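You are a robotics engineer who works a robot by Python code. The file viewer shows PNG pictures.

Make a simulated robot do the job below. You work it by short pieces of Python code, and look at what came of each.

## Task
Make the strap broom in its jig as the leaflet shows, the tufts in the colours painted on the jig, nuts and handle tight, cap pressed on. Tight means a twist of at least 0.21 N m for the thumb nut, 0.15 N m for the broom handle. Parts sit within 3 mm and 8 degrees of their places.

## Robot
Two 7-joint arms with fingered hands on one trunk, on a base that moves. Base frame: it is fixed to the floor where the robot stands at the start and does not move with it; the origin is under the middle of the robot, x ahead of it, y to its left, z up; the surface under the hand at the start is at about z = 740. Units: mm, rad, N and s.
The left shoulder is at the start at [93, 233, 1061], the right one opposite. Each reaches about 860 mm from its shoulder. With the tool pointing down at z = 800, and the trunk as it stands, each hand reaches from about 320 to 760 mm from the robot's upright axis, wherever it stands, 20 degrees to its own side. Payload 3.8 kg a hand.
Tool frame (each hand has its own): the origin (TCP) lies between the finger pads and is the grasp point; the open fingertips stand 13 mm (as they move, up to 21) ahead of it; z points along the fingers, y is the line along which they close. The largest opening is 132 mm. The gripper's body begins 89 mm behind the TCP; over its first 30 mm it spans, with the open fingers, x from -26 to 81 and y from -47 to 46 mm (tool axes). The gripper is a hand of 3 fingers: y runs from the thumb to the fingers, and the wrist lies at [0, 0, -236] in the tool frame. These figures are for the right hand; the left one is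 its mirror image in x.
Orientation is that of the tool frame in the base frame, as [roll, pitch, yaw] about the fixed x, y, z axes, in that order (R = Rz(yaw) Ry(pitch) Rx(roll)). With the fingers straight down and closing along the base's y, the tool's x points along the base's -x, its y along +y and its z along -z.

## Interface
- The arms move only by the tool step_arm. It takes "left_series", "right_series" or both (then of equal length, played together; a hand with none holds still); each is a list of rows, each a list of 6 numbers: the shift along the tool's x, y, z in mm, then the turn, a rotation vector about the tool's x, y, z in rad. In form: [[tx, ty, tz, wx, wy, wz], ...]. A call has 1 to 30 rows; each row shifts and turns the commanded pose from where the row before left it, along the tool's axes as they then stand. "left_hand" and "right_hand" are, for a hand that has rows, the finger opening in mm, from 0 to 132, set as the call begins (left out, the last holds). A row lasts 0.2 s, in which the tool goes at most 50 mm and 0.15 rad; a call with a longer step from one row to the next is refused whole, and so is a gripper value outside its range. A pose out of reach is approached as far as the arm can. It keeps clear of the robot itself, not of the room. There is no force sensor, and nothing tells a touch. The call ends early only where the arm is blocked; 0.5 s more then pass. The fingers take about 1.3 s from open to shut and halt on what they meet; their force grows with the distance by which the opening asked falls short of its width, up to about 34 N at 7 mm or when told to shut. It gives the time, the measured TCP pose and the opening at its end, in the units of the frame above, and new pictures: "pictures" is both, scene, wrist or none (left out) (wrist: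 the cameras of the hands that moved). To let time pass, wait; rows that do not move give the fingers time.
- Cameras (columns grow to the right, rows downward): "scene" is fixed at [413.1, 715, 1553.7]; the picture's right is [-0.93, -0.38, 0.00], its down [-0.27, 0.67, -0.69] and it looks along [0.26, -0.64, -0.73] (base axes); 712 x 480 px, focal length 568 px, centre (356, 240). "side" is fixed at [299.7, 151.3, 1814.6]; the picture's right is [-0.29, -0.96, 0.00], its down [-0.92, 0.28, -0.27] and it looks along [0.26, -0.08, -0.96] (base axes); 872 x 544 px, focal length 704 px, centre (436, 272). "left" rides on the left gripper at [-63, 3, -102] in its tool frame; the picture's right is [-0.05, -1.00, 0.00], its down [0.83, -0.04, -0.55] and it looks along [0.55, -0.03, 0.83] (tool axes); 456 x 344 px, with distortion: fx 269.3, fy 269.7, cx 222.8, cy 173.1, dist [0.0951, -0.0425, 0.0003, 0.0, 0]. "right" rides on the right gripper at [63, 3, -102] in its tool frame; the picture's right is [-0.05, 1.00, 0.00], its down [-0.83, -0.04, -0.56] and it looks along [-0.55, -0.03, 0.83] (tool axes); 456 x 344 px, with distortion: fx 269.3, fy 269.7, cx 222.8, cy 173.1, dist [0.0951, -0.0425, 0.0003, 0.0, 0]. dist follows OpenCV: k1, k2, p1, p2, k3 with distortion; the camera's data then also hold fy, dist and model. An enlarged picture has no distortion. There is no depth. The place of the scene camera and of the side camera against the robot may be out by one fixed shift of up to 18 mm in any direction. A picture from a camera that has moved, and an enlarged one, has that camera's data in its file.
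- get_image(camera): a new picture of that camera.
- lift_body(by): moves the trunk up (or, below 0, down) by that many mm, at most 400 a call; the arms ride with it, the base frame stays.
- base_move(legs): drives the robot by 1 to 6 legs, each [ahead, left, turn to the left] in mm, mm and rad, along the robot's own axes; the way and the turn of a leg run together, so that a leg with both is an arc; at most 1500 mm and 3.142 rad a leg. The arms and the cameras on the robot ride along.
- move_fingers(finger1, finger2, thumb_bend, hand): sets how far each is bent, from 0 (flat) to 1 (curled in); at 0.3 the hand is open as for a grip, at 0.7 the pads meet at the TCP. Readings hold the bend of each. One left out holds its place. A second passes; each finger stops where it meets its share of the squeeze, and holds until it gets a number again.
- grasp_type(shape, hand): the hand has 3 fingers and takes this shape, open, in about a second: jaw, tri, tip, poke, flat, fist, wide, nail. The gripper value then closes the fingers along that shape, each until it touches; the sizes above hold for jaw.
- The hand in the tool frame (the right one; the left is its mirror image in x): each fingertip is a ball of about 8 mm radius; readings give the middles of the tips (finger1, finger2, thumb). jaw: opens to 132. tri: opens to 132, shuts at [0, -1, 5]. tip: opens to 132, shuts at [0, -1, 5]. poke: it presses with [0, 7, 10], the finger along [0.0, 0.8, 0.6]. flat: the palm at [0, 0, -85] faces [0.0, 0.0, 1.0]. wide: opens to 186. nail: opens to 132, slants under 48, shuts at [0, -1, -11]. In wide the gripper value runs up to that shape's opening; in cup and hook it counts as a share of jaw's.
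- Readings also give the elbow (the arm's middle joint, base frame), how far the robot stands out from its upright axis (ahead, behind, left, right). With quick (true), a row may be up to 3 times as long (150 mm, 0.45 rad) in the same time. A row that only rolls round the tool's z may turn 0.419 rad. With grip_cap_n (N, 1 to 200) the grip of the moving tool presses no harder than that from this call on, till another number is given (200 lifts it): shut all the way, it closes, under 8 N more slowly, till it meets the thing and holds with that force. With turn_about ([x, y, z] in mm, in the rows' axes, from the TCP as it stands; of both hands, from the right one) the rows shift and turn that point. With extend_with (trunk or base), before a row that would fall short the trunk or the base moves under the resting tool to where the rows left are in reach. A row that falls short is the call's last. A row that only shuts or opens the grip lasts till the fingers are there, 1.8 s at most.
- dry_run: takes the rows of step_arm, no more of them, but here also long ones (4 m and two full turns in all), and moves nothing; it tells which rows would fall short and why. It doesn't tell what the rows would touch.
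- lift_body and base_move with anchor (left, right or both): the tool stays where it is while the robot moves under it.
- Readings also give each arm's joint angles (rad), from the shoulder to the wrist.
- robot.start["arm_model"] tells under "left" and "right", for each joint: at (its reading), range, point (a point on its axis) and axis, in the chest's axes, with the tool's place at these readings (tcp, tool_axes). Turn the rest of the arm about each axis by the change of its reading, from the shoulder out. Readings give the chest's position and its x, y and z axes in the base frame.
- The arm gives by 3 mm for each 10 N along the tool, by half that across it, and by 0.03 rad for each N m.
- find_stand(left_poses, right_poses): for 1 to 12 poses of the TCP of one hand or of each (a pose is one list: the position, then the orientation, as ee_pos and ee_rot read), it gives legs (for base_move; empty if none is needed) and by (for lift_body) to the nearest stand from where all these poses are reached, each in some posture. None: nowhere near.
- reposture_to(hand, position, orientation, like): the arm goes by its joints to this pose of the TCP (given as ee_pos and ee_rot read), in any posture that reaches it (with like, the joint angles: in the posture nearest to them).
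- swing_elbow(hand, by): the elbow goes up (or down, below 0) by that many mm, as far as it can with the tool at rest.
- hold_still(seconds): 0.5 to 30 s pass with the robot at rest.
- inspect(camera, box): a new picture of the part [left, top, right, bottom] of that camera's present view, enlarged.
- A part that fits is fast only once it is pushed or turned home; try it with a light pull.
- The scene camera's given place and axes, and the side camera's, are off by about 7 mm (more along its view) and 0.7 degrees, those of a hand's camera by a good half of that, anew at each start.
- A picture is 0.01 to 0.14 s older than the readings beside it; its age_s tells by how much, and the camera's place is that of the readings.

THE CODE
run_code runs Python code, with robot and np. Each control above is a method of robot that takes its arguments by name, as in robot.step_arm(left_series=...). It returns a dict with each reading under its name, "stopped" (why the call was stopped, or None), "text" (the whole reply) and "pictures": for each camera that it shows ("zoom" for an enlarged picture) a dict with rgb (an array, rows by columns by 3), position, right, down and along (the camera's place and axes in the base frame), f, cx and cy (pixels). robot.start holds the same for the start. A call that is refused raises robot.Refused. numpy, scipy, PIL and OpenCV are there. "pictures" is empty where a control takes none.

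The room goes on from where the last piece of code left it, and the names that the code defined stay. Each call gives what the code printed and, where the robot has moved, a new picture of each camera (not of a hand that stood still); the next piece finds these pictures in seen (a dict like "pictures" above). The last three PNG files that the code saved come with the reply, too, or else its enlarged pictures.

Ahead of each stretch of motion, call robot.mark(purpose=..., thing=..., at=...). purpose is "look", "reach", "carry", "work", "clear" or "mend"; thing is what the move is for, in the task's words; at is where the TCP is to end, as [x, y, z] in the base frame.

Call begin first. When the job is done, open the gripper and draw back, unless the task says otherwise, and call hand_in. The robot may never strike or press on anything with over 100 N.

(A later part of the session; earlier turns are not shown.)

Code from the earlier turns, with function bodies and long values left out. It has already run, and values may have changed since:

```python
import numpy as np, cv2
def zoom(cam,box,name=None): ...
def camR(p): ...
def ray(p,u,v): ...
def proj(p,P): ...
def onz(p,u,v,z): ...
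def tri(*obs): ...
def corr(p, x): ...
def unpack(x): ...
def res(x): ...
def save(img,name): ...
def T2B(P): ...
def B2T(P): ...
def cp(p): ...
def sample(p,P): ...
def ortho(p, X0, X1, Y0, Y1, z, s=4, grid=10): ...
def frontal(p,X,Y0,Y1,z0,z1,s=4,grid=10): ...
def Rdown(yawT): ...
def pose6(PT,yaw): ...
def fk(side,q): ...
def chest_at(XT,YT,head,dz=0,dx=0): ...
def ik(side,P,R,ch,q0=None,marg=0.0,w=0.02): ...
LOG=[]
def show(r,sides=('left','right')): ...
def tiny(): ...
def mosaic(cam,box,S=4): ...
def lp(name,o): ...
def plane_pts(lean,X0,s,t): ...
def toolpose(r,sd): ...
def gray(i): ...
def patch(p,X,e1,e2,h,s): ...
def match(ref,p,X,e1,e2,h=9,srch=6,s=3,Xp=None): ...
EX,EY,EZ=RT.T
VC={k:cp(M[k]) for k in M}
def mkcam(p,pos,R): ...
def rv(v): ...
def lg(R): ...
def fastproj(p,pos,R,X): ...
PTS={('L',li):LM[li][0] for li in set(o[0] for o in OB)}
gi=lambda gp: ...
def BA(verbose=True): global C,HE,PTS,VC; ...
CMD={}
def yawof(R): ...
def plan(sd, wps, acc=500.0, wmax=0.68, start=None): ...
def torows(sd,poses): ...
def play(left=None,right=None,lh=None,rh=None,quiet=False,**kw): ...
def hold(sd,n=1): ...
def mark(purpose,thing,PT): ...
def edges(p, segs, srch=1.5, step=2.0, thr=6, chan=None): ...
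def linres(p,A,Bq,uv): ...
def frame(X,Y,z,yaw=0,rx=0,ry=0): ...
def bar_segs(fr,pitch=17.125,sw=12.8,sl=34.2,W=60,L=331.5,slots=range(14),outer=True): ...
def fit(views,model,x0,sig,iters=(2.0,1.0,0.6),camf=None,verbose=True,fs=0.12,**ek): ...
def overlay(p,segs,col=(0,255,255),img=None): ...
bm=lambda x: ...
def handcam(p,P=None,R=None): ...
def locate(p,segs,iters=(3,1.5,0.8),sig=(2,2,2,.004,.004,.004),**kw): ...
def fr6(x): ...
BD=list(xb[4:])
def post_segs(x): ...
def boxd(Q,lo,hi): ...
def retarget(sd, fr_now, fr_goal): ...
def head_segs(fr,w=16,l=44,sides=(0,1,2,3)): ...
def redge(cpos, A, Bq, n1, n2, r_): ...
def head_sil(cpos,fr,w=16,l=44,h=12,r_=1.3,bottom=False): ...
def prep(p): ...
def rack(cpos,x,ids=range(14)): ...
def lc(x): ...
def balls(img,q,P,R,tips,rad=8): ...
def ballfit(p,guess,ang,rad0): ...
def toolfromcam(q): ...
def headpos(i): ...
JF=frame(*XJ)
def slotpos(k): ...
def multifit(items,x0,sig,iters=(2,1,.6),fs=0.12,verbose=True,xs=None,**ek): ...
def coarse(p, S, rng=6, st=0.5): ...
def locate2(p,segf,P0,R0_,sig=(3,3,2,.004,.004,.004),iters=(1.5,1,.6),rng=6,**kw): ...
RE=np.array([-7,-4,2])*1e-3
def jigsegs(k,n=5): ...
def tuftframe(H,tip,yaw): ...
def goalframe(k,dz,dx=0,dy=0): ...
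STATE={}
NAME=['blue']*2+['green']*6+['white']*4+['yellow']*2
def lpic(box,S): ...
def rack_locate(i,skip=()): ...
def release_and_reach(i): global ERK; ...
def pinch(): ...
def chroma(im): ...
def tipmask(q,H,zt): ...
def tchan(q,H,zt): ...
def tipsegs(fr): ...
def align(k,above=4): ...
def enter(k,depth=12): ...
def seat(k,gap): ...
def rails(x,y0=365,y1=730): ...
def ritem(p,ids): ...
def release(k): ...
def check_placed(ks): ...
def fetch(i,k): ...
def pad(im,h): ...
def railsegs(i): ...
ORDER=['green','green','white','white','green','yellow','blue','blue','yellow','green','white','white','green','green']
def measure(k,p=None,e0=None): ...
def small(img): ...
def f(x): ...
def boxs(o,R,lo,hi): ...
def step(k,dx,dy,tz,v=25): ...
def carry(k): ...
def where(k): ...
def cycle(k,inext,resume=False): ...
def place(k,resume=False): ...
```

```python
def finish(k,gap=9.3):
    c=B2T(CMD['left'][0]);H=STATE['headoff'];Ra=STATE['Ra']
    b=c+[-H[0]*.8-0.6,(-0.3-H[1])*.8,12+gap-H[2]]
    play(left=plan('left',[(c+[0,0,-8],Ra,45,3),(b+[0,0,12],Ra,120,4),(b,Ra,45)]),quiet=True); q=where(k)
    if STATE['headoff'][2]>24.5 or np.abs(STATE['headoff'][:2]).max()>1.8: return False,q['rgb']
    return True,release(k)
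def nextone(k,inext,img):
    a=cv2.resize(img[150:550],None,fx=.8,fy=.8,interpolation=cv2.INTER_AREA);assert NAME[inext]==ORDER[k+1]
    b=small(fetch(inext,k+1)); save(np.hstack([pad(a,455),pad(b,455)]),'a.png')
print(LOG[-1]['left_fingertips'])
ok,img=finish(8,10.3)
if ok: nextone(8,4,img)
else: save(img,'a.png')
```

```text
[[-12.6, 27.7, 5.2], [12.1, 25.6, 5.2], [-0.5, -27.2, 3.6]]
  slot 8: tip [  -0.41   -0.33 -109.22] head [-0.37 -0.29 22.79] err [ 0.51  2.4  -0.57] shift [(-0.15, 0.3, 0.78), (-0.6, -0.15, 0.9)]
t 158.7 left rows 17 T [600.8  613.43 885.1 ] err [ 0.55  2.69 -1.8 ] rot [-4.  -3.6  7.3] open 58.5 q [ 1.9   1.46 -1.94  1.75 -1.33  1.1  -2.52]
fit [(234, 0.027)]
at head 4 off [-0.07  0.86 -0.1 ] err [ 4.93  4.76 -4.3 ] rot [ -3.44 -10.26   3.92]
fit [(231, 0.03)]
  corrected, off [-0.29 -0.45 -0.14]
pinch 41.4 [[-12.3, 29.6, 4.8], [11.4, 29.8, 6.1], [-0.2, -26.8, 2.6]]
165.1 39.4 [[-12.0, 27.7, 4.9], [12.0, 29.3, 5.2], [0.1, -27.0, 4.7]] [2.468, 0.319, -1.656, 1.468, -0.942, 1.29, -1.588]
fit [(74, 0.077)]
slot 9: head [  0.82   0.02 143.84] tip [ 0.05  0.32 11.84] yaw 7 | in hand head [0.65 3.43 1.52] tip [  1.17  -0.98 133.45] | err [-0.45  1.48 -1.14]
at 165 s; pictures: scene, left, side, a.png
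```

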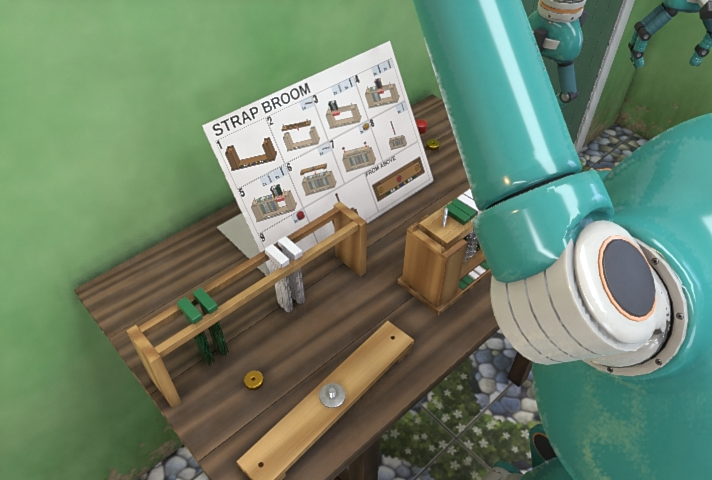

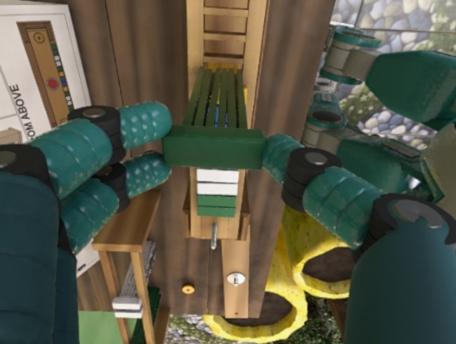

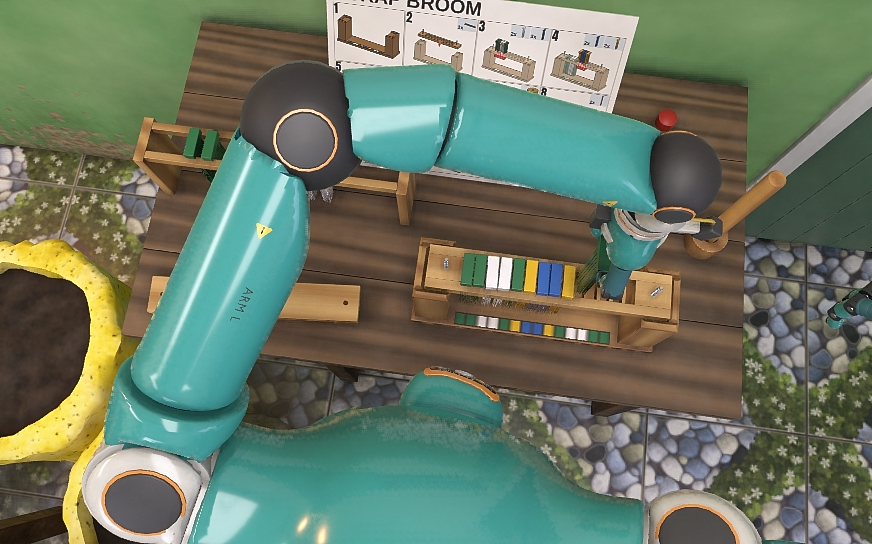

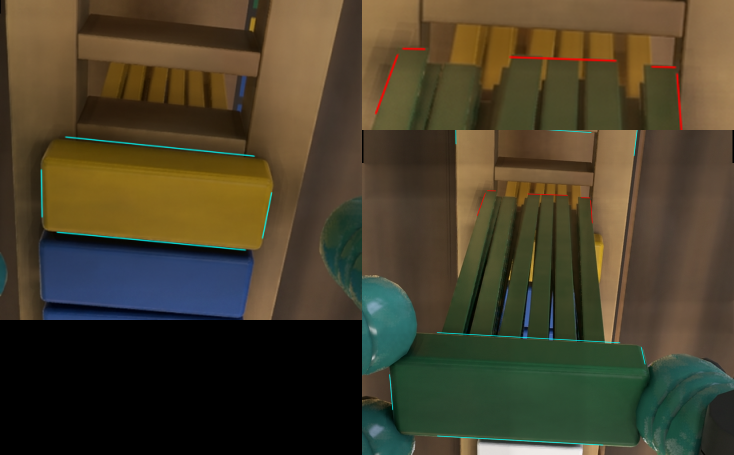

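```python
ERK=np.array([4.1,3.7,-4.0]);EJG=np.array([0.3,1.7,-1.4])
cycle(9,9)
```

```text
slot 9: tip [-0.59 -0.22  1.89] head [ -0.59  -0.27 133.9 ] err [-0.22  1.36 -1.85] shift [(-0.15, 0.0, 0.88), (0.0, 0.0, 0.98)]
  slot 9: tip [-0.77  1.21 -3.95] head [ -0.79   1.13 128.06] err [-0.65  2.67 -1.99] shift [(-0.15, -0.15, 0.88), (0.0, 0.0, 0.97)]
  slot 9: tip [  -0.05   -0.28 -111.6 ] head [-0.04 -0.35 20.4 ] err [ 0.07  2.34 -2.89] shift [(-0.15, 0.0, 0.38), (0.0, 0.15, 0.68)]
t 173.3 left rows 15 T [602.08 479.46 885.4 ] err [ 1.17 -0.63 -1.3 ] rot [ 1.   2.6 -1.7] open 57.5 q [ 2.06  1.19 -2.01  1.82 -1.31  1.05 -2.2 ]
fit [(205, 0.024)]
at head 9 off [ 0.36 -1.83  1.13] err [ 4.46  1.87 -2.87] rot [-3.35 -2.71 -3.5 ]
fit [(205, 0.025)]
  corrected, off [-0.09  0.34  0.31]
pinch 41.0 [[-11.4, 30.1, 5.1], [12.1, 30.3, 4.8], [-0.5, -27.0, 3.9]]
179.3 39.6 [[-12.4, 28.7, 4.7], [12.2, 27.7, 5.2], [0.2, -26.4, 3.5]] [2.505, 0.264, -1.712, 1.408, -0.876, 1.251, -1.627]
fit [(74, 0.103)]
slot 10: head [ -0.6   -0.13 141.87] tip [-1.7  -1.42  9.87] yaw -1 | in hand head [-0.12  3.02  1.77] tip [ -1.2   -1.68 133.69] | err [-1.17  2.   -2.44]
at 179 s; pictures: scene, left, side, a.png
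```

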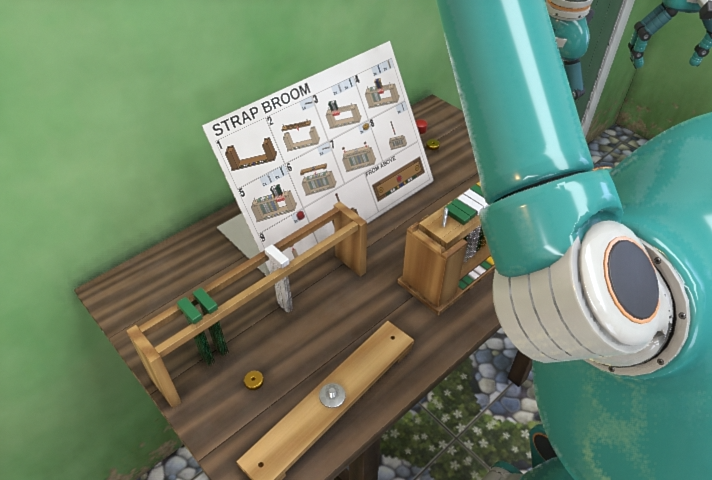

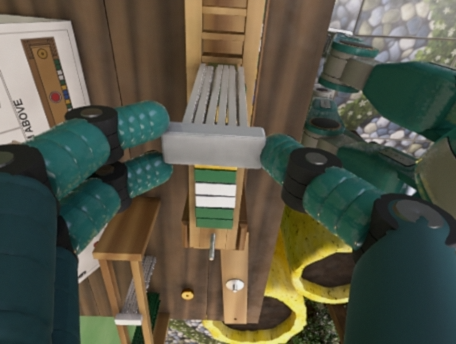

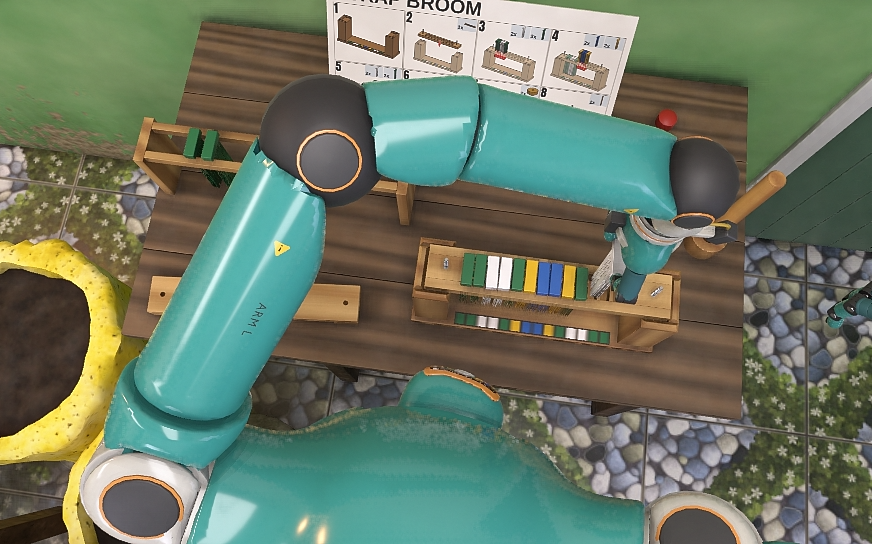

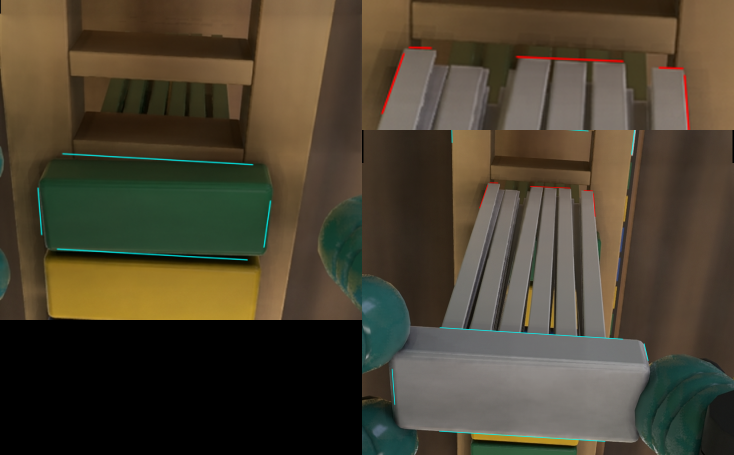

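```python
ERK=np.array([4.4,3.2,-3.7]);EJG=np.array([-0.3,1.9,-2.0])
cycle(10,8)
```

```text
slot 10: tip [-0.21  0.25  2.46] head [ -0.29   0.27 134.47] err [-0.64  2.44 -2.57] shift [(0.0, 0.0, 0.94), (0.0, 0.0, 0.99)]
  slot 10: tip [-0.23  0.07 -4.  ] head [ -0.32   0.11 128.02] err [-0.76  2.38 -2.76] shift [(0.0, 0.0, 0.92), (0.0, 0.0, 0.99)]
  slot 10: tip [  -0.83   -0.85 -109.85] head [-0.84 -0.82 22.16] err [-0.93  1.77 -1.9 ] shift [(0.0, 0.0, 0.63), (0.0, 0.0, 0.96)]
t 187.7 left rows 16 T [602.04 508.94 886.6 ] err [1.38 2.18 0.2 ] rot [ 0.  -2.6  0.3] open 57.7 q [ 2.14  1.22 -2.15  1.82 -1.25  0.98 -2.29]
fit [(215, 0.031)]
at head 8 off [ 0.68 -0.04  1.03] err [ 5.08  3.16 -2.67] rot [-1.85 -3.83 -0.5 ]
fit [(217, 0.035)]
  corrected, off [-0.25  0.59  0.38]
pinch 40.7 [[-12.2, 30.3, 5.9], [10.8, 30.3, 4.9], [0.2, -25.8, 3.1]]
193.9 39.1 [[-11.9, 28.9, 6.4], [11.9, 26.7, 4.7], [0.2, -25.8, 3.1]] [2.571, 0.209, -1.772, 1.332, -0.778, 1.239, -1.686]
fit [(68, 0.083)]
slot 11: head [ -1.83   0.93 143.18] tip [-1.81  1.09 11.18] yaw -0 | in hand head [-0.41  2.37  1.79] tip [ -0.02  -1.2  133.74] | err [-2.35  3.54 -1.69]
at 194 s; pictures: scene, left, side, a.png
```

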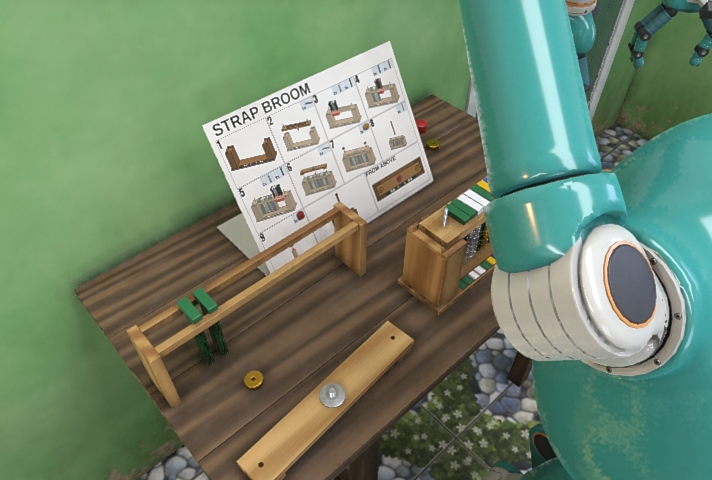

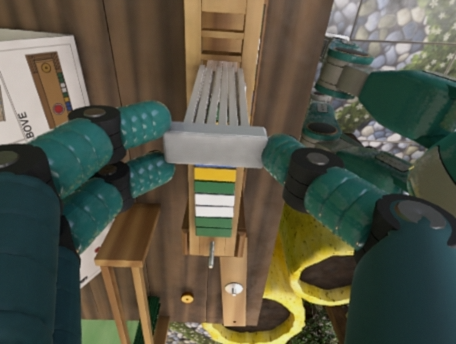

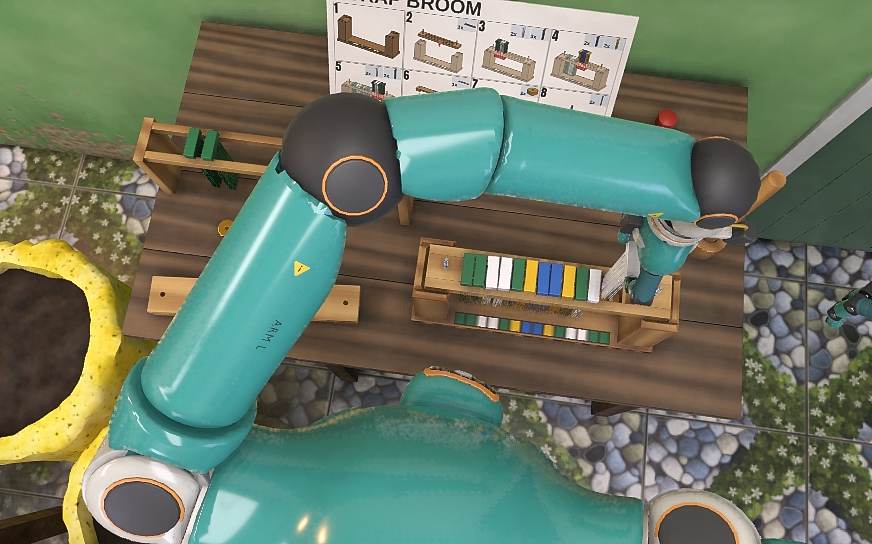

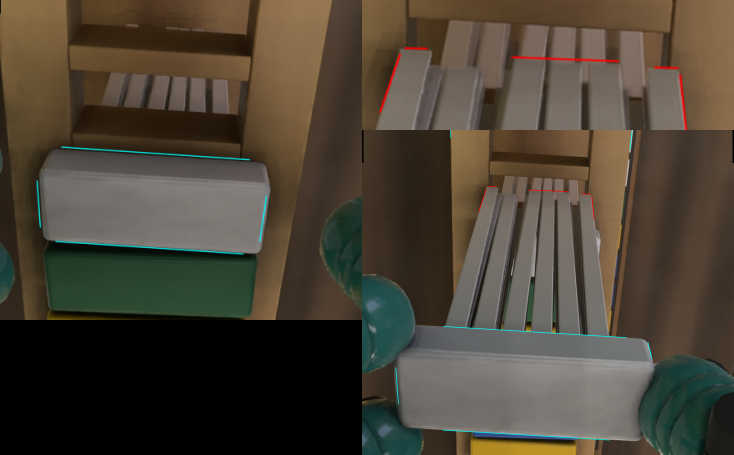

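```python
def jigsegs(k,n=5):
    o,R=JF;ex,ey,ez=R.T;S=bar_segs(JF,*BD,slots=range(k+1,min(14,k+2+n)),outer=False)
    y0=(6.5-k-0.6)*BD[0];y1=max(y0-90,-163)
    for s_ in(1,-1): S.append((o+s_*30.07*ex+y0*ey,o+s_*30.07*ex+y1*ey,ex,-s_))
    S.append((o-26*ex-165.85*ey,o+26*ex-165.85*ey,ey,1))
    return S
measure(11,STATE['p'])
ERK=np.array([5.1,3.6,-3.8]);EJG=np.array([-1.2,2.5,-2.0])
cycle(11,3)
```

```text
fit [(68, 0.085)]
slot 11: head [ -1.8    1.04 142.67] tip [-1.75  1.09 10.67] yaw -0 | in hand head [-0.39  2.35  1.82] tip [ -0.02  -1.2  133.78] | err [-2.3   3.65 -2.17]
  slot 11: tip [-0.03 -0.    3.18] head [ -0.11   0.04 135.18] err [-1.61  3.84 -1.59] shift [(0.0, 0.0, 0.96), (0.0, 0.0, 0.99)]
  slot 11: tip [ 0.47  0.11 -3.86] head [  0.42   0.17 128.14] err [-1.09  3.97 -1.65] shift [(0.0, 0.0, 0.94), (0.0, 0.0, 0.99)]
  slot 11: tip [   0.74   -0.56 -111.03] head [ 0.78 -0.65 20.97] err [ 0.2   3.52 -1.98] shift [(0.15, 0.0, 0.7), (0.0, 0.0, 0.98)]
t 202.9 left rows 19 T [600.01 637.7  886.6 ] err [-0.18  0.49  0.1 ] rot [-0.  -1.6 -3.7] open 57.2 q [ 2.09  1.5  -2.15  1.73 -1.27  1.06 -2.62]
fit [(177, 0.023)]
at head 3 off [-0.56  0.53  0.97] err [ 4.54  4.13 -2.83] rot [-0.58 -7.49 -5.44]
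pinch 41.1 [[-11.3, 27.9, 5.3], [12.0, 26.8, 5.2], [-0.2, -28.7, 4.4]]
209.0 39.1 [[-11.3, 27.9, 5.3], [11.6, 26.6, 5.0], [-0.1, -28.3, 3.7]] [2.442, 0.136, -1.677, 1.22, -0.899, 1.318, -1.658]
fit [(74, 0.117)]
slot 12: head [ -0.06  -0.05 140.71] tip [0.72 0.84 8.71] yaw 3 | in hand head [-1.09  2.21  2.98] tip [  0.15  -0.71 134.95] | err [-1.35  3.85 -2.97]
at 209 s; pictures: scene, left, side, a.png
```

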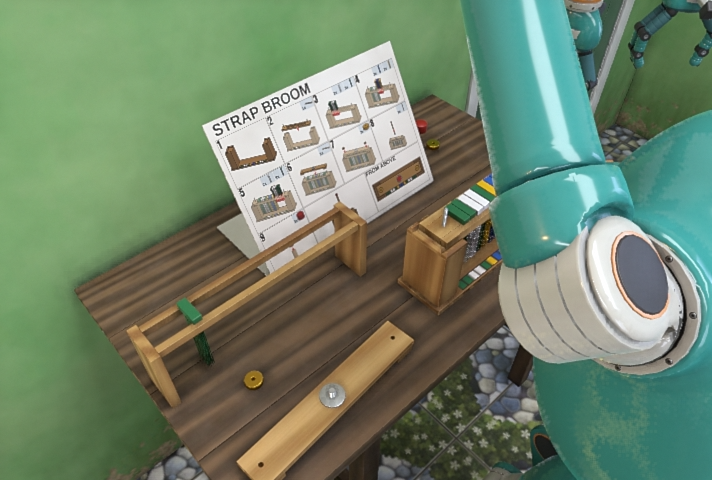

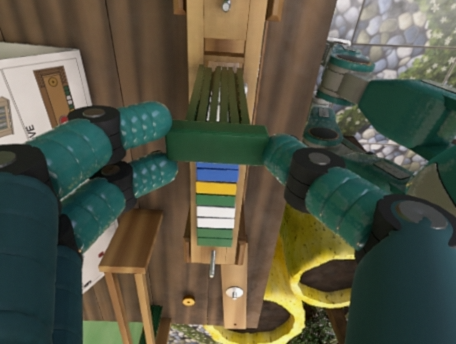

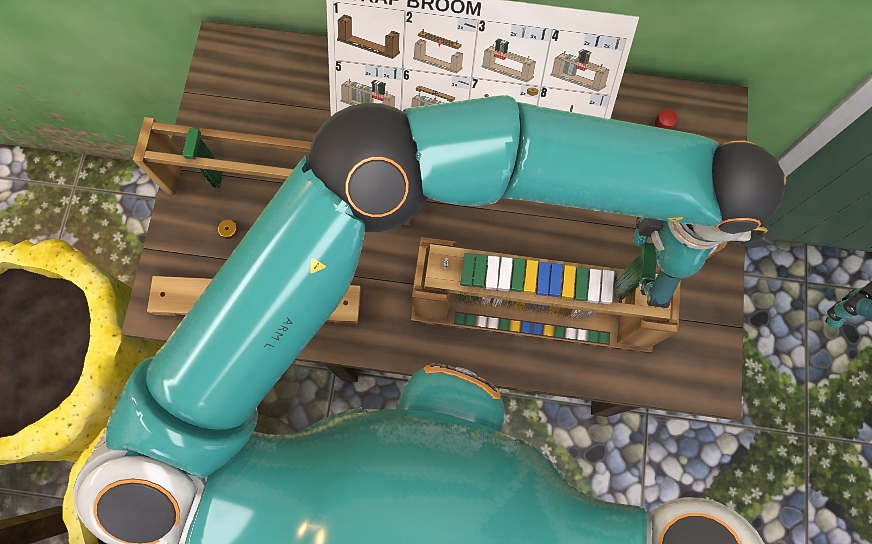

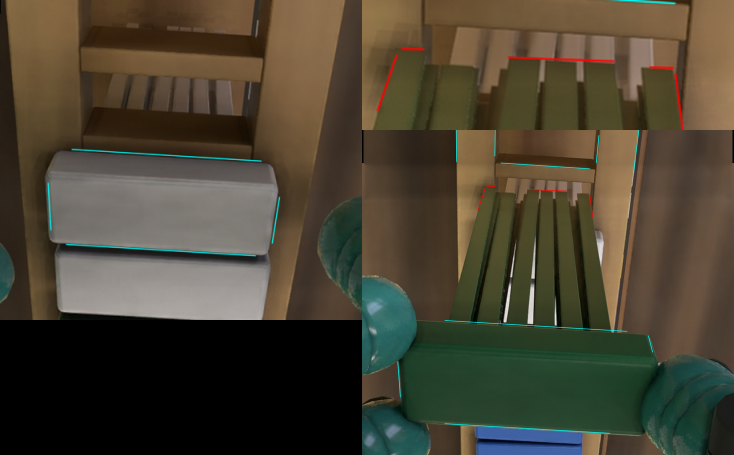

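```python
ERK=np.array([5.0,4.2,-3.2]);EJG=np.array([-1.4,3.6,-2.2])
cycle(12,2)
```

```text
slot 12: tip [-1.1   0.2   3.04] head [ -1.07   0.22 135.05] err [-1.62  4.21 -2.54] shift [(0.0, 0.6, 0.92), (0.0, 0.0, 0.97)]
  slot 12: tip [0.64 0.01 3.46] head [  0.66  -0.   135.46] err [-0.77  4.13 -1.48] shift [(0.0, 0.6, 0.92), (0.0, 0.0, 0.97)]
  slot 12: tip [ 0.16 -0.73 -3.94] head [  0.22  -0.78 128.06] err [-0.95  3.35 -1.63] shift [(0.0, 0.6, 0.9), (0.0, 0.0, 0.97)]
  slot 12: tip [  -0.87   -0.82 -110.74] head [-0.79 -0.9  21.26] err [-1.19  2.85 -1.66] shift [(-1.05, -2.4, 0.13), (-0.15, 0.45, 0.91)]
t 218.5 left rows 20 T [600.65 663.63 883.5 ] err [ 0.3   0.85 -2.4 ] rot [-2.  -2.6 -4.7] open 57.8 q [ 2.02  1.51 -2.13  1.67 -1.25  1.05 -2.71]
fit [(129, 0.031)]
at head 2 off [ 1.24 -0.49 -1.33] err [ 6.24  3.71 -4.53] rot [-2.3  -1.16 -4.53]
fit [(130, 0.022)]
  corrected, off [-0.28  0.07  0.14]
pinch 41.0 [[-12.7, 30.1, 4.8], [12.0, 30.1, 5.4], [-0.1, -28.2, 2.5]]
225.7 38.2 [[-11.9, 27.1, 4.7], [12.5, 27.8, 4.8], [0.7, -26.5, 4.1]] [2.44, 0.079, -1.658, 1.129, -0.901, 1.347, -1.674]
fit [(68, 0.054)]
slot 13: head [ -1.06  -0.33 144.06] tip [-1.37 -0.38 12.06] yaw 29 | in hand head [-0.03  2.86  1.84] tip [  0.21  -1.09 133.78] | err [-3.17  3.61 -0.98]
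at 226 s; pictures: scene, left, side, a.png
```

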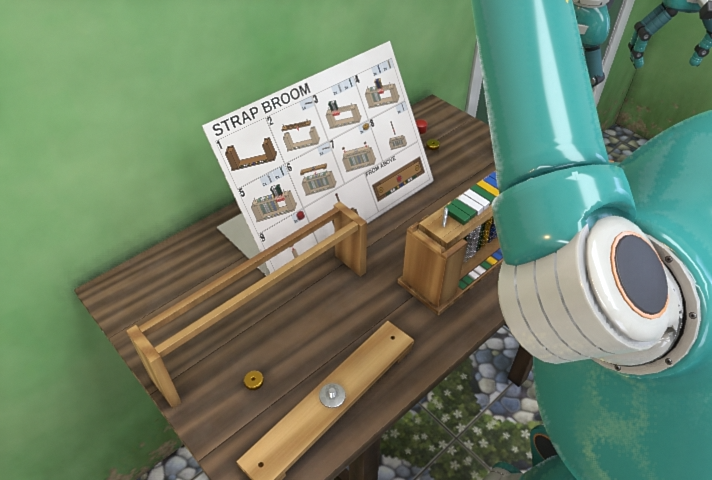

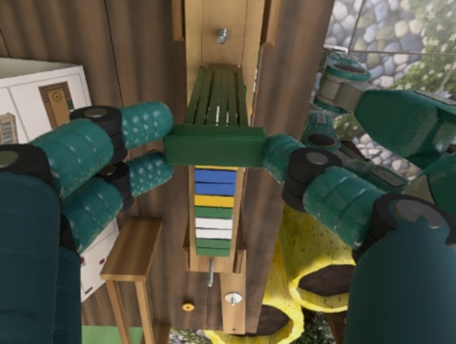

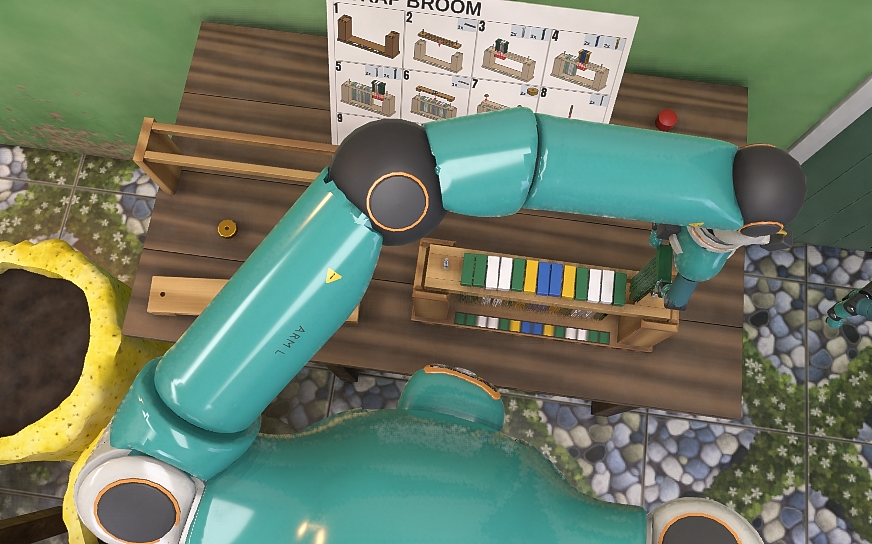

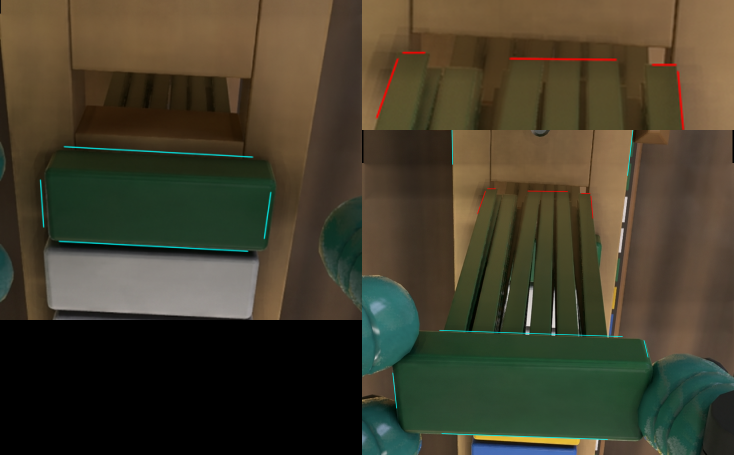

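```python
_jigsegs=jigsegs
def jigsegs(k,n=5):
    S=_jigsegs(k,n)
    if k==13:
        o,R=JF;ex,ey,ez=R.T;y=-6.5*BD[0]-BD[1]/2
        S=S[:-1]+[(o+6*ex+y*ey,o+14*ex+y*ey,ey,-1)]*4+[(o-15*ex+y*ey,o+15*ex+y*ey,ey,-1)]
    return S
img=measure(13,STATE['p'],np.array([-3,3.6,-1.5]))
sd_=prep(cp(mosaic('side',[600,250,690,320],6)));sp=slotpos(13)
now=STATE['now'];S=boxs(*now,(-16.3,-5.5,-132),(18,5.5,-11.6))+boxs(*now,(-22,-8,-11.6),(22,8,0))
save(np.hstack([pad(img[150:480,180:520],420),pad(overlay(sd_,S)[:,150:650],420)]),'a.png')
```

```text
fit [(68, 0.055)]
slot 13: head [ -1.01  -0.68 144.06] tip [-1.36 -0.7  12.06] yaw 27 | in hand head [-0.03  2.9   1.85] tip [  0.24  -1.1  133.79] | err [-3.15  3.27 -0.97]
at 226 s; pictures: a.png
```

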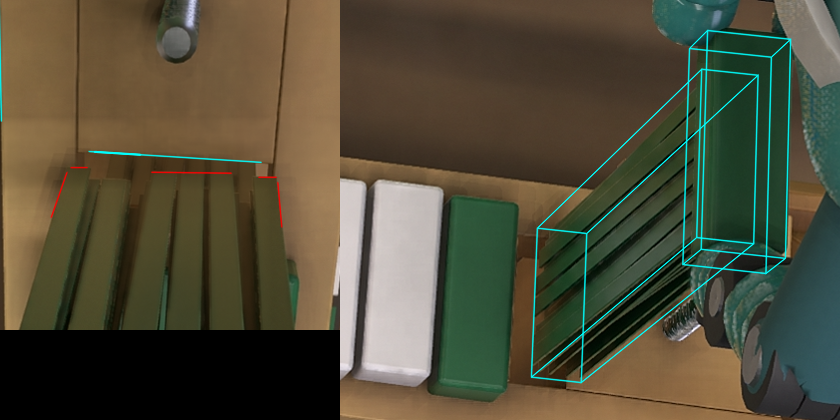

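```python
ok,img=place(13); print(ok); save(img,'a.png')
```

```text
slot 13: tip [0.71 0.41 0.73] head [  0.57   0.31 132.74] err [-1.69  3.81 -2.84] shift [(0.0, 0.0, 0.89), (0.0, 0.0, 0.98)]
  slot 13: tip [ 0.9   0.23 -2.7 ] head [  0.74   0.18 129.3 ] err [-1.24  3.84 -1.75] shift [(0.15, 0.0, 0.86), (0.0, 0.0, 0.98)]
  slot 13: tip [  -0.02   -0.77 -111.05] head [-0.09 -0.77 20.95] err [-0.88  3.28 -2.1 ] shift [(-0.6, 0.15, 0.15), (0.0, 0.3, 0.83)]
True
at 231 s; pictures: scene, left, side, a.png
```

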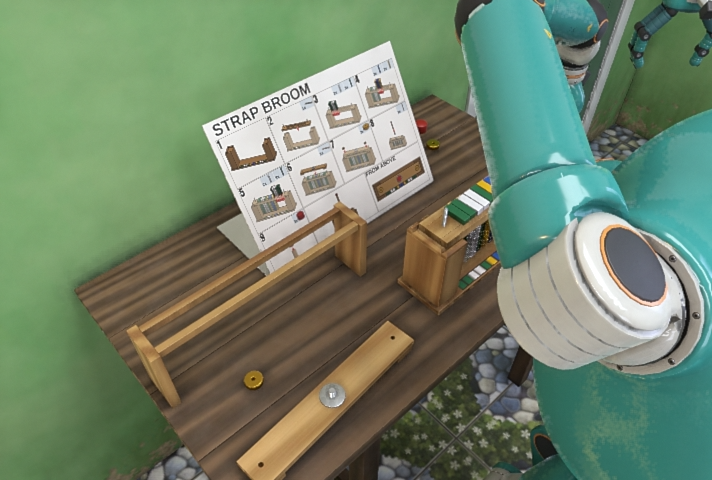

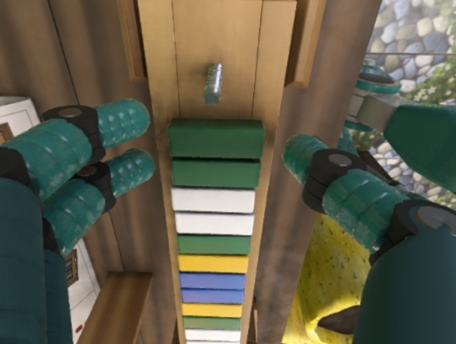

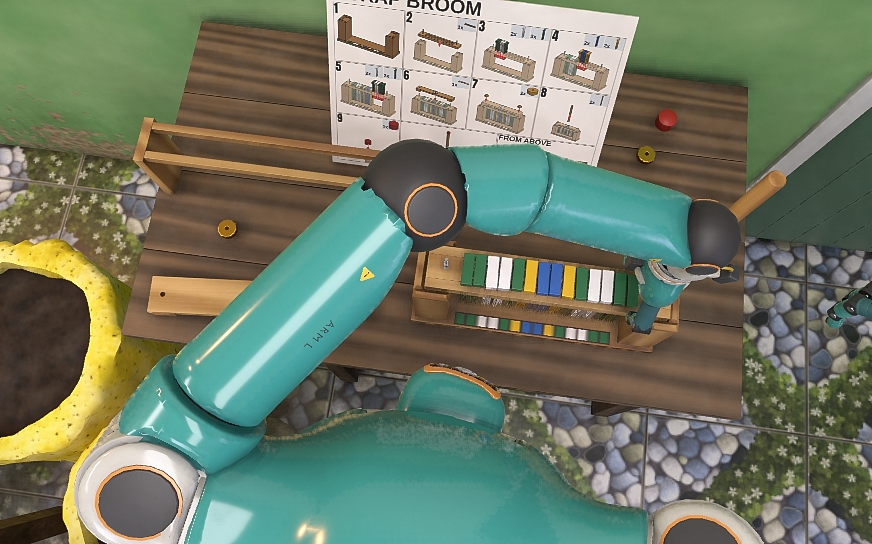

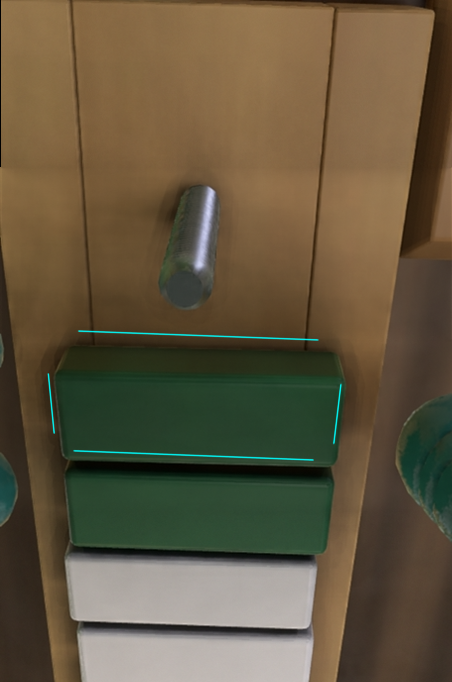

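```python
def strap_segs(fr,W=56.3,L=322,holes=True,sp=140.65,hr=4.0):
    o,R=fr;ex,ey,ez=R.T;P=lambda x,y:o+x*ex+y*ey
    S=[(P(W/2,-L/2+3),P(W/2,L/2-3),ex,-1),(P(-W/2,-L/2+3),P(-W/2,L/2-3),ex,1),(P(-W/2+3,L/2),P(W/2-3,L/2),ey,-1),(P(-W/2+3,-L/2),P(W/2-3,-L/2),ey,1)]
    if holes:
        for s_ in(1,-1):
            for a in np.arange(12)*np.pi/6:
                n=np.cos(a)*ex+np.sin(a)*ey;t=np.cross(ez,n);c=P(0,s_*sp)+hr*n;S.append((c-.5*t,c+.5*t,n,1))
    return S
xs_=fit([VC['side0'],VC['scene0']],lambda x:strap_segs(frame(*x[:4]),x[4],x[5],True,x[6],x[7]),[412.9,565.2,761.7,np.radians(5.08),56,322,140.65,4],[2,2,1,.01,1,2,1,.5],iters=(1.5,1,.6));print(xs_,np.degrees(xs_[3]))
SD=(xs_[4],xs_[5],True,xs_[6],xs_[7]);SF=frame(*xs_[:4]);syaw=np.degrees(xs_[3])
c=B2T(CMD['left'][0]);ES=np.array([4.0,3.5,-3.3]);want=np.array([xs_[0]-0.5,xs_[1],xs_[2]-1.2]);g=want-ES
mark('reach','strap',want)
pp=plan('left',[([c[0],c[1],985],CMD['left'][1],170,30),([430,430,975],syaw,235,80),(g+[0,0,110],syaw,220,50),(g+[0,0,30],syaw,140)])
d=robot.dry_run(left_series=torows('left',pp+plan('left',[(g,syaw,100)],start=pp[-1]))); print(d['text'])
if 'short' not in d['text']:
    r=play(left=pp,lh=80);print(r['left_elbow'])
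    p=lpic([60,0,400,344],2)
    q,Pt,Rtt=locate2(p,lambda c:strap_segs(SF,*SD),CMD['left'][0]+T2B(ES),rv(T2B(RE))@CMD['left'][1],thr=4,rng=4)
    print('err',B2T(Pt-CMD['left'][0]),'rot',B2T(lg(Rtt@CMD['left'][1].T))*1000,'tcp in strap',SF[1].T@(Pt-SF[0]))
    save(overlay(q,strap_segs(SF,*SD)),'a.png')
else: tiny()
```

```text
fit [(412, np.float64(0.024)), (391, np.float64(0.026))]
[412.75 565.06 761.82   0.09  56.04 321.53 140.76   3.91] 4.989618153557504
every row is in reach
left fingertips at the last pose, as now bent (base frame): [[640.0, 312.0, 759.0], [648.0, 335.0, 758.0], [575.0, 349.0, 760.0]]
t 234.7 left rows 19 T [409.52 564.13 791.9 ] err [ 1.27  2.57 -2.02] rot [ 0.1 -1.6  2.2] open 78.5 q [ 1.79  1.56 -2.21  2.4  -2.01  0.86 -1.72]
[627.0, 555.5, 1235.0]
fit [(148, 0.018)]
err [ 8.53  6.82 -3.49] rot [-3.18 -5.03 11.92] tcp in strap [ 4.3   2.95 28.61]
at 235 s; pictures: scene, left, side, a.png
```

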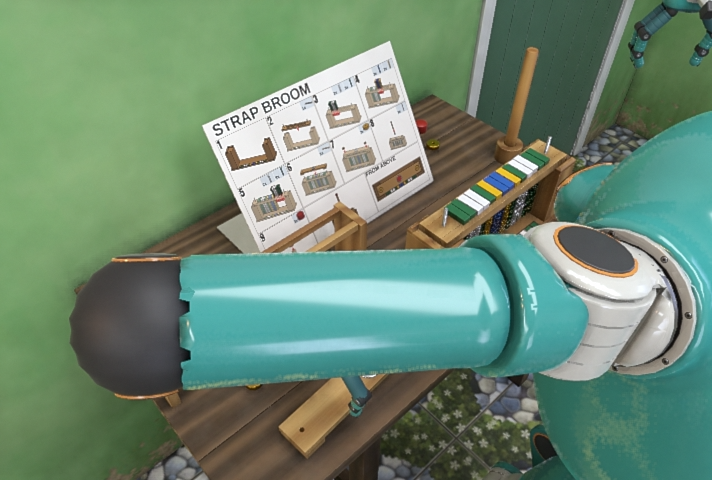

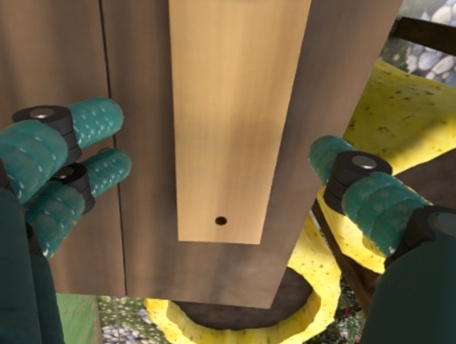

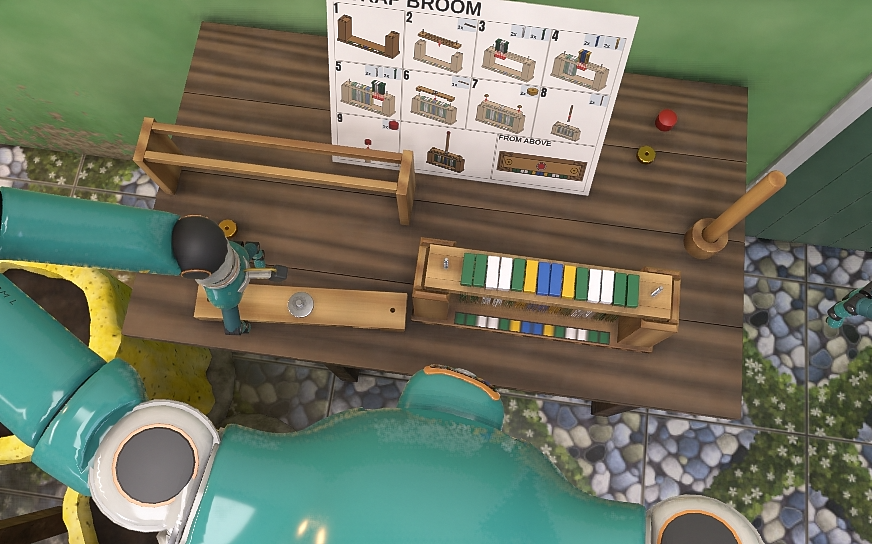

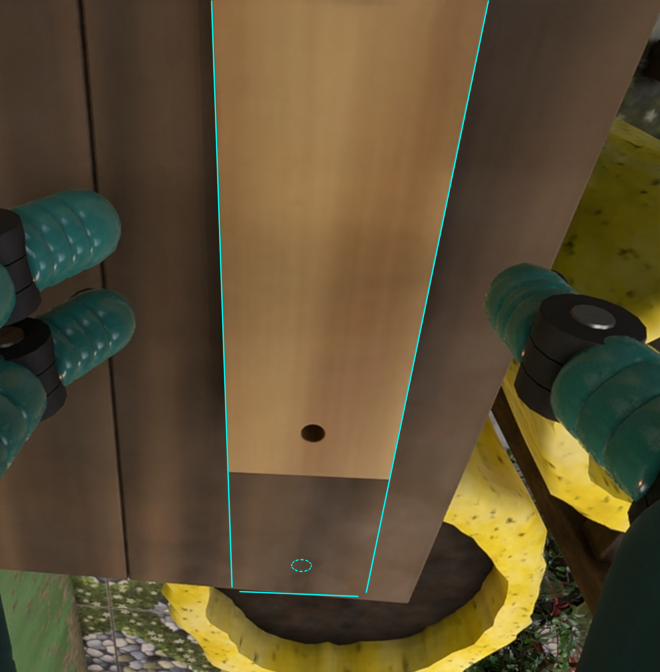

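```python
sv=prep(cp(mosaic('side',[180,205,440,345],5)))
hR=B2T(onz(cp(seen['side']|{'cam':'side'}),392.5,310.5,761.8));print(hR)
y0=np.radians(4.5)
xs2=fit([sv],lambda x:strap_segs(frame(x[0],x[1],761.82,x[2]),*SD),[hR[0]-140.8*np.sin(y0),hR[1]+140.8*np.cos(y0),y0],[3,3,.03],iters=(4,2.5,1.5,.6));print(xs2,np.degrees(xs2[2]))
SF=frame(xs2[0],xs2[1],761.82,xs2[2]);syaw=np.degrees(xs2[2])
q,Pt,Rtt=locate2(p,lambda c:strap_segs(SF,*SD),CMD['left'][0]+T2B([6,5,-3.3]),rv(T2B(RE))@CMD['left'][1],thr=4,rng=5)
print('err',B2T(Pt-CMD['left'][0]),'rot',B2T(lg(Rtt@CMD['left'][1].T))*1000,'tcp in strap',SF[1].T@(Pt-SF[0]))
uv,m=match(VC['side0'],sv,PTS[('L',86)],EX,EY,h=6);print('nut',m,B2T(onz(sv,*uv,752.15)))
sj=prep(cp(mosaic('side',[400,225,720,365],5)))
for li in(72,76,80,83):
    uv,m=match(VC['side1'],sj,PTS[('L',li)],EX,EY); print(li,round(m,2),B2T(onz(sj,*uv,749.7)-PTS[('L',li)]) if uv is not None else None)
save(cv2.resize(overlay(sv,strap_segs(SF,*SD)),None,fx=.7,fy=.7,interpolation=cv2.INTER_AREA),'a.png')
img=ortho(sj,425,505,-10,285,903,4.2)
for k in range(14):
    s_=slotpos(k);u=(285-s_[1])*4.2;v=(505-s_[0])*4.2;cv2.rectangle(img,(int(u-34),int(v-92)),(int(u+34),int(v+92)),(255,0,0),1)
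save(img,'b.png')
```

```text
[422.93 352.01 761.8 ]
fit [(352, np.float64(0.028))]
[412.58 492.11   0.08] 4.362770857714311
fit [(183, 0.013)]
err [ 2.96  5.72 -3.49] rot [-3.32 -3.71  1.01] tcp in strap [ 4.35 75.05 28.61]
nut 0.9717476963996887 [522.17 633.87 752.15]
72 1.0 [-0.03 -0.   -0.01]
76 0.99 [-0.08  0.   -0.02]
80 1.0 [-0.04  0.02 -0.01]
83 0.99 [-0.05 -0.04 -0.01]
at 235 s; pictures: a.png, b.png
```

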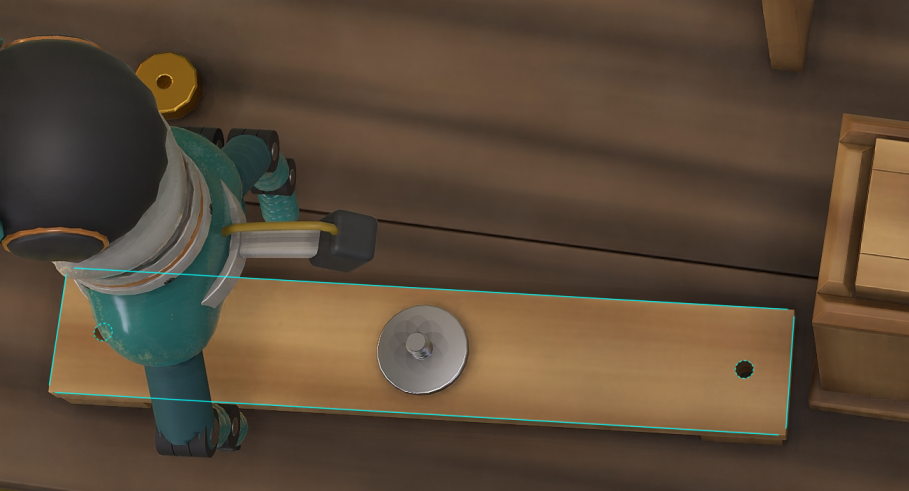

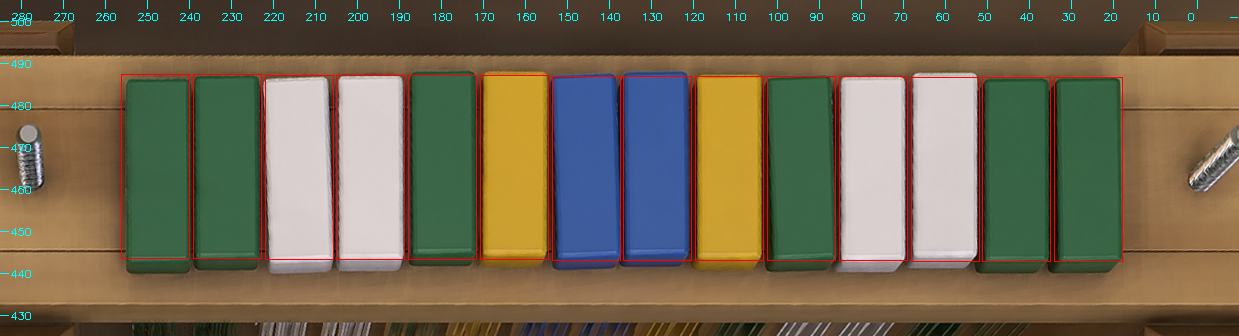

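```python
ES=B2T(Pt-CMD['left'][0]);want=B2T(SF[0]+SF[1]@[-1.2,0,-1.2]);g=want-ES
mark('reach','strap',want)
r=play(left=plan('left',[(g+[0,0,30],syaw,130,22),(g,syaw,60)]))
p=lpic([60,0,400,344],2)
q,Pt,Rtt=locate2(p,lambda c:strap_segs(SF,*SD),CMD['left'][0]+T2B(ES),rv(T2B(RE))@CMD['left'][1],thr=4,rng=4)
e=SF[1].T@(Pt-SF[0]);print('err',B2T(Pt-CMD['left'][0]),'rot',B2T(lg(Rtt@CMD['left'][1].T))*1000,'tcp in strap',e)
if abs(e[0]+1.2)<2.5 and abs(e[1])<3 and -3<e[2]<0.3:
    r=play(left=hold('left'),lh=0,grip_cap_n=28);print(r['left_fingertips'])
    p=lpic([60,0,400,344],2)
    q,Pt,Rtt=locate2(p,lambda c:strap_segs(SF,*SD),Pt,Rtt,thr=4,rng=3)
    print('tips in strap',(np.array(r['left_fingertips'])@Rtt.T+Pt-SF[0])@SF[1])
save(overlay(q,strap_segs(SF,*SD)),'a.png')
```

```text
t 236.3 left rows 6 T [408.22 487.62 763.3 ] err [-0.2   1.32 -0.81] rot [-2.9 -0.8  6.2] open 78.5 q [ 1.69  1.24 -2.1   2.37 -2.13  0.91 -1.38]
fit [(227, 0.017)]
err [ 0.6   3.49 -4.2 ] rot [-4.06 -3.81  4.74] tcp in strap [-3.72 -2.05 -1.91]
at 236 s; pictures: scene, left, side, a.png
```

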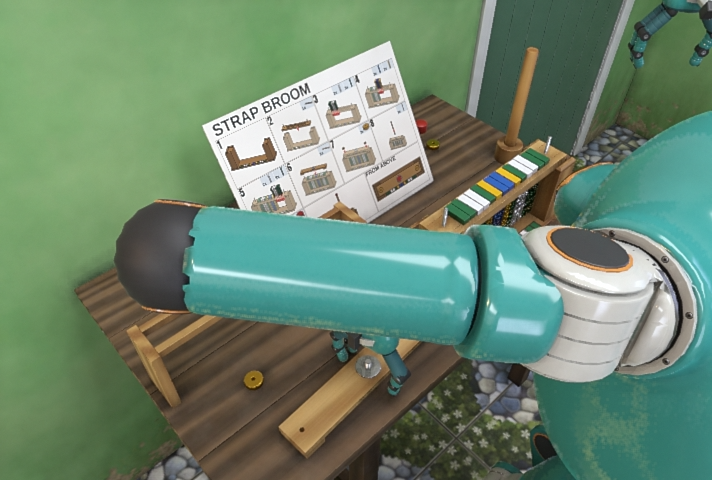

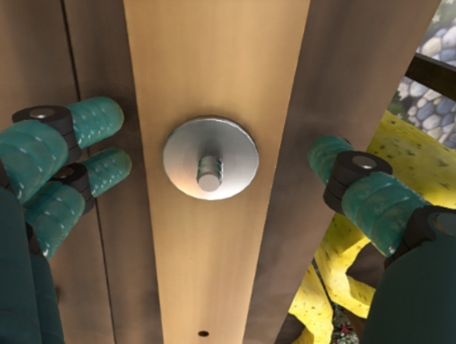

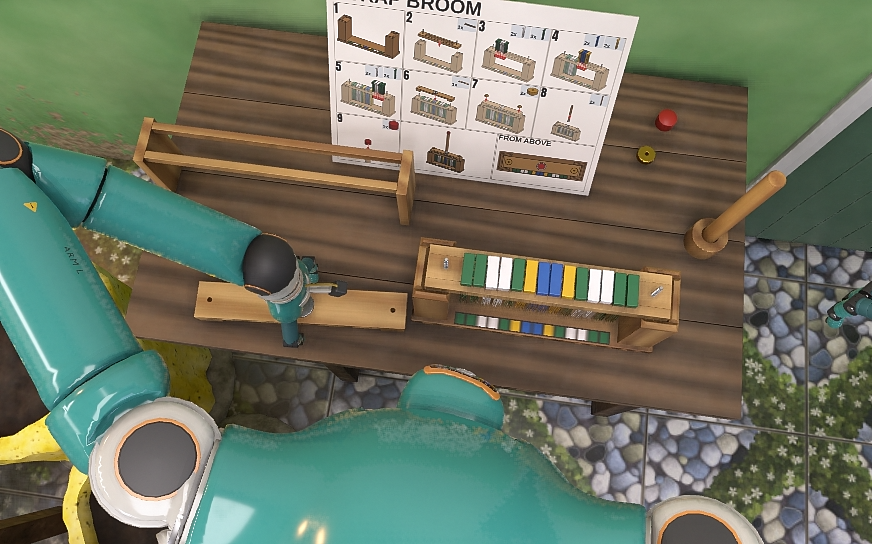

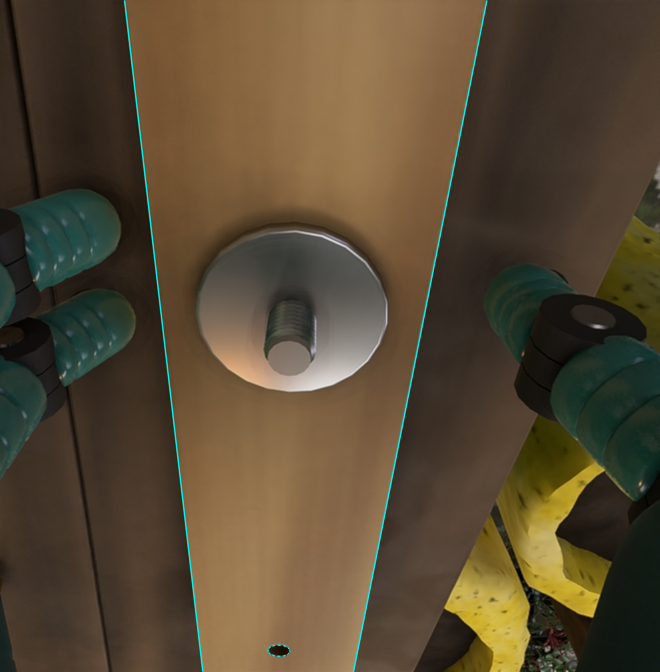

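```python
g=B2T(CMD['left'][0]+SF[1]@[2.2,2.0,0.9])
pp=plan('left',[(g,syaw,25)]);r=play(left=pp+[pp[-1]]*5,lh=0,grip_cap_n=28);print(r['left_fingertips'])
p=lpic([60,0,400,344],2)
q,Pt,Rtt=locate2(p,lambda c:strap_segs(SF,*SD),Pt+SF[1]@[2.2,2.0,0.9],Rtt,thr=4,rng=3)
print('tips in strap',(np.array(r['left_fingertips'])@Rtt.T+Pt-SF[0])@SF[1],B2T(lg(Rtt@CMD['left'][1].T))*1000)
save(overlay(q,strap_segs(SF,*SD))[100:500],'a.png')
```

```text
t 238.0 left rows 6 T [411.3  490.94 764.8 ] err [ 0.84  2.48 -0.21] rot [-2.9 -0.8  6.2] open 50.6 q [ 1.7   1.25 -2.1   2.37 -2.12  0.91 -1.4 ]
[[-11.7, 32.8, 4.9], [11.8, 32.8, 5.0], [0.2, -33.4, 3.9]]
fit [(228, 0.018)]
tips in strap [[ 32.24 -10.89  -4.77]
 [ 32.13  12.61  -4.97]
 [-34.02   0.69  -4.06]] [-4.09 -3.92  4.86]
at 238 s; pictures: scene, left, side, a.png
```

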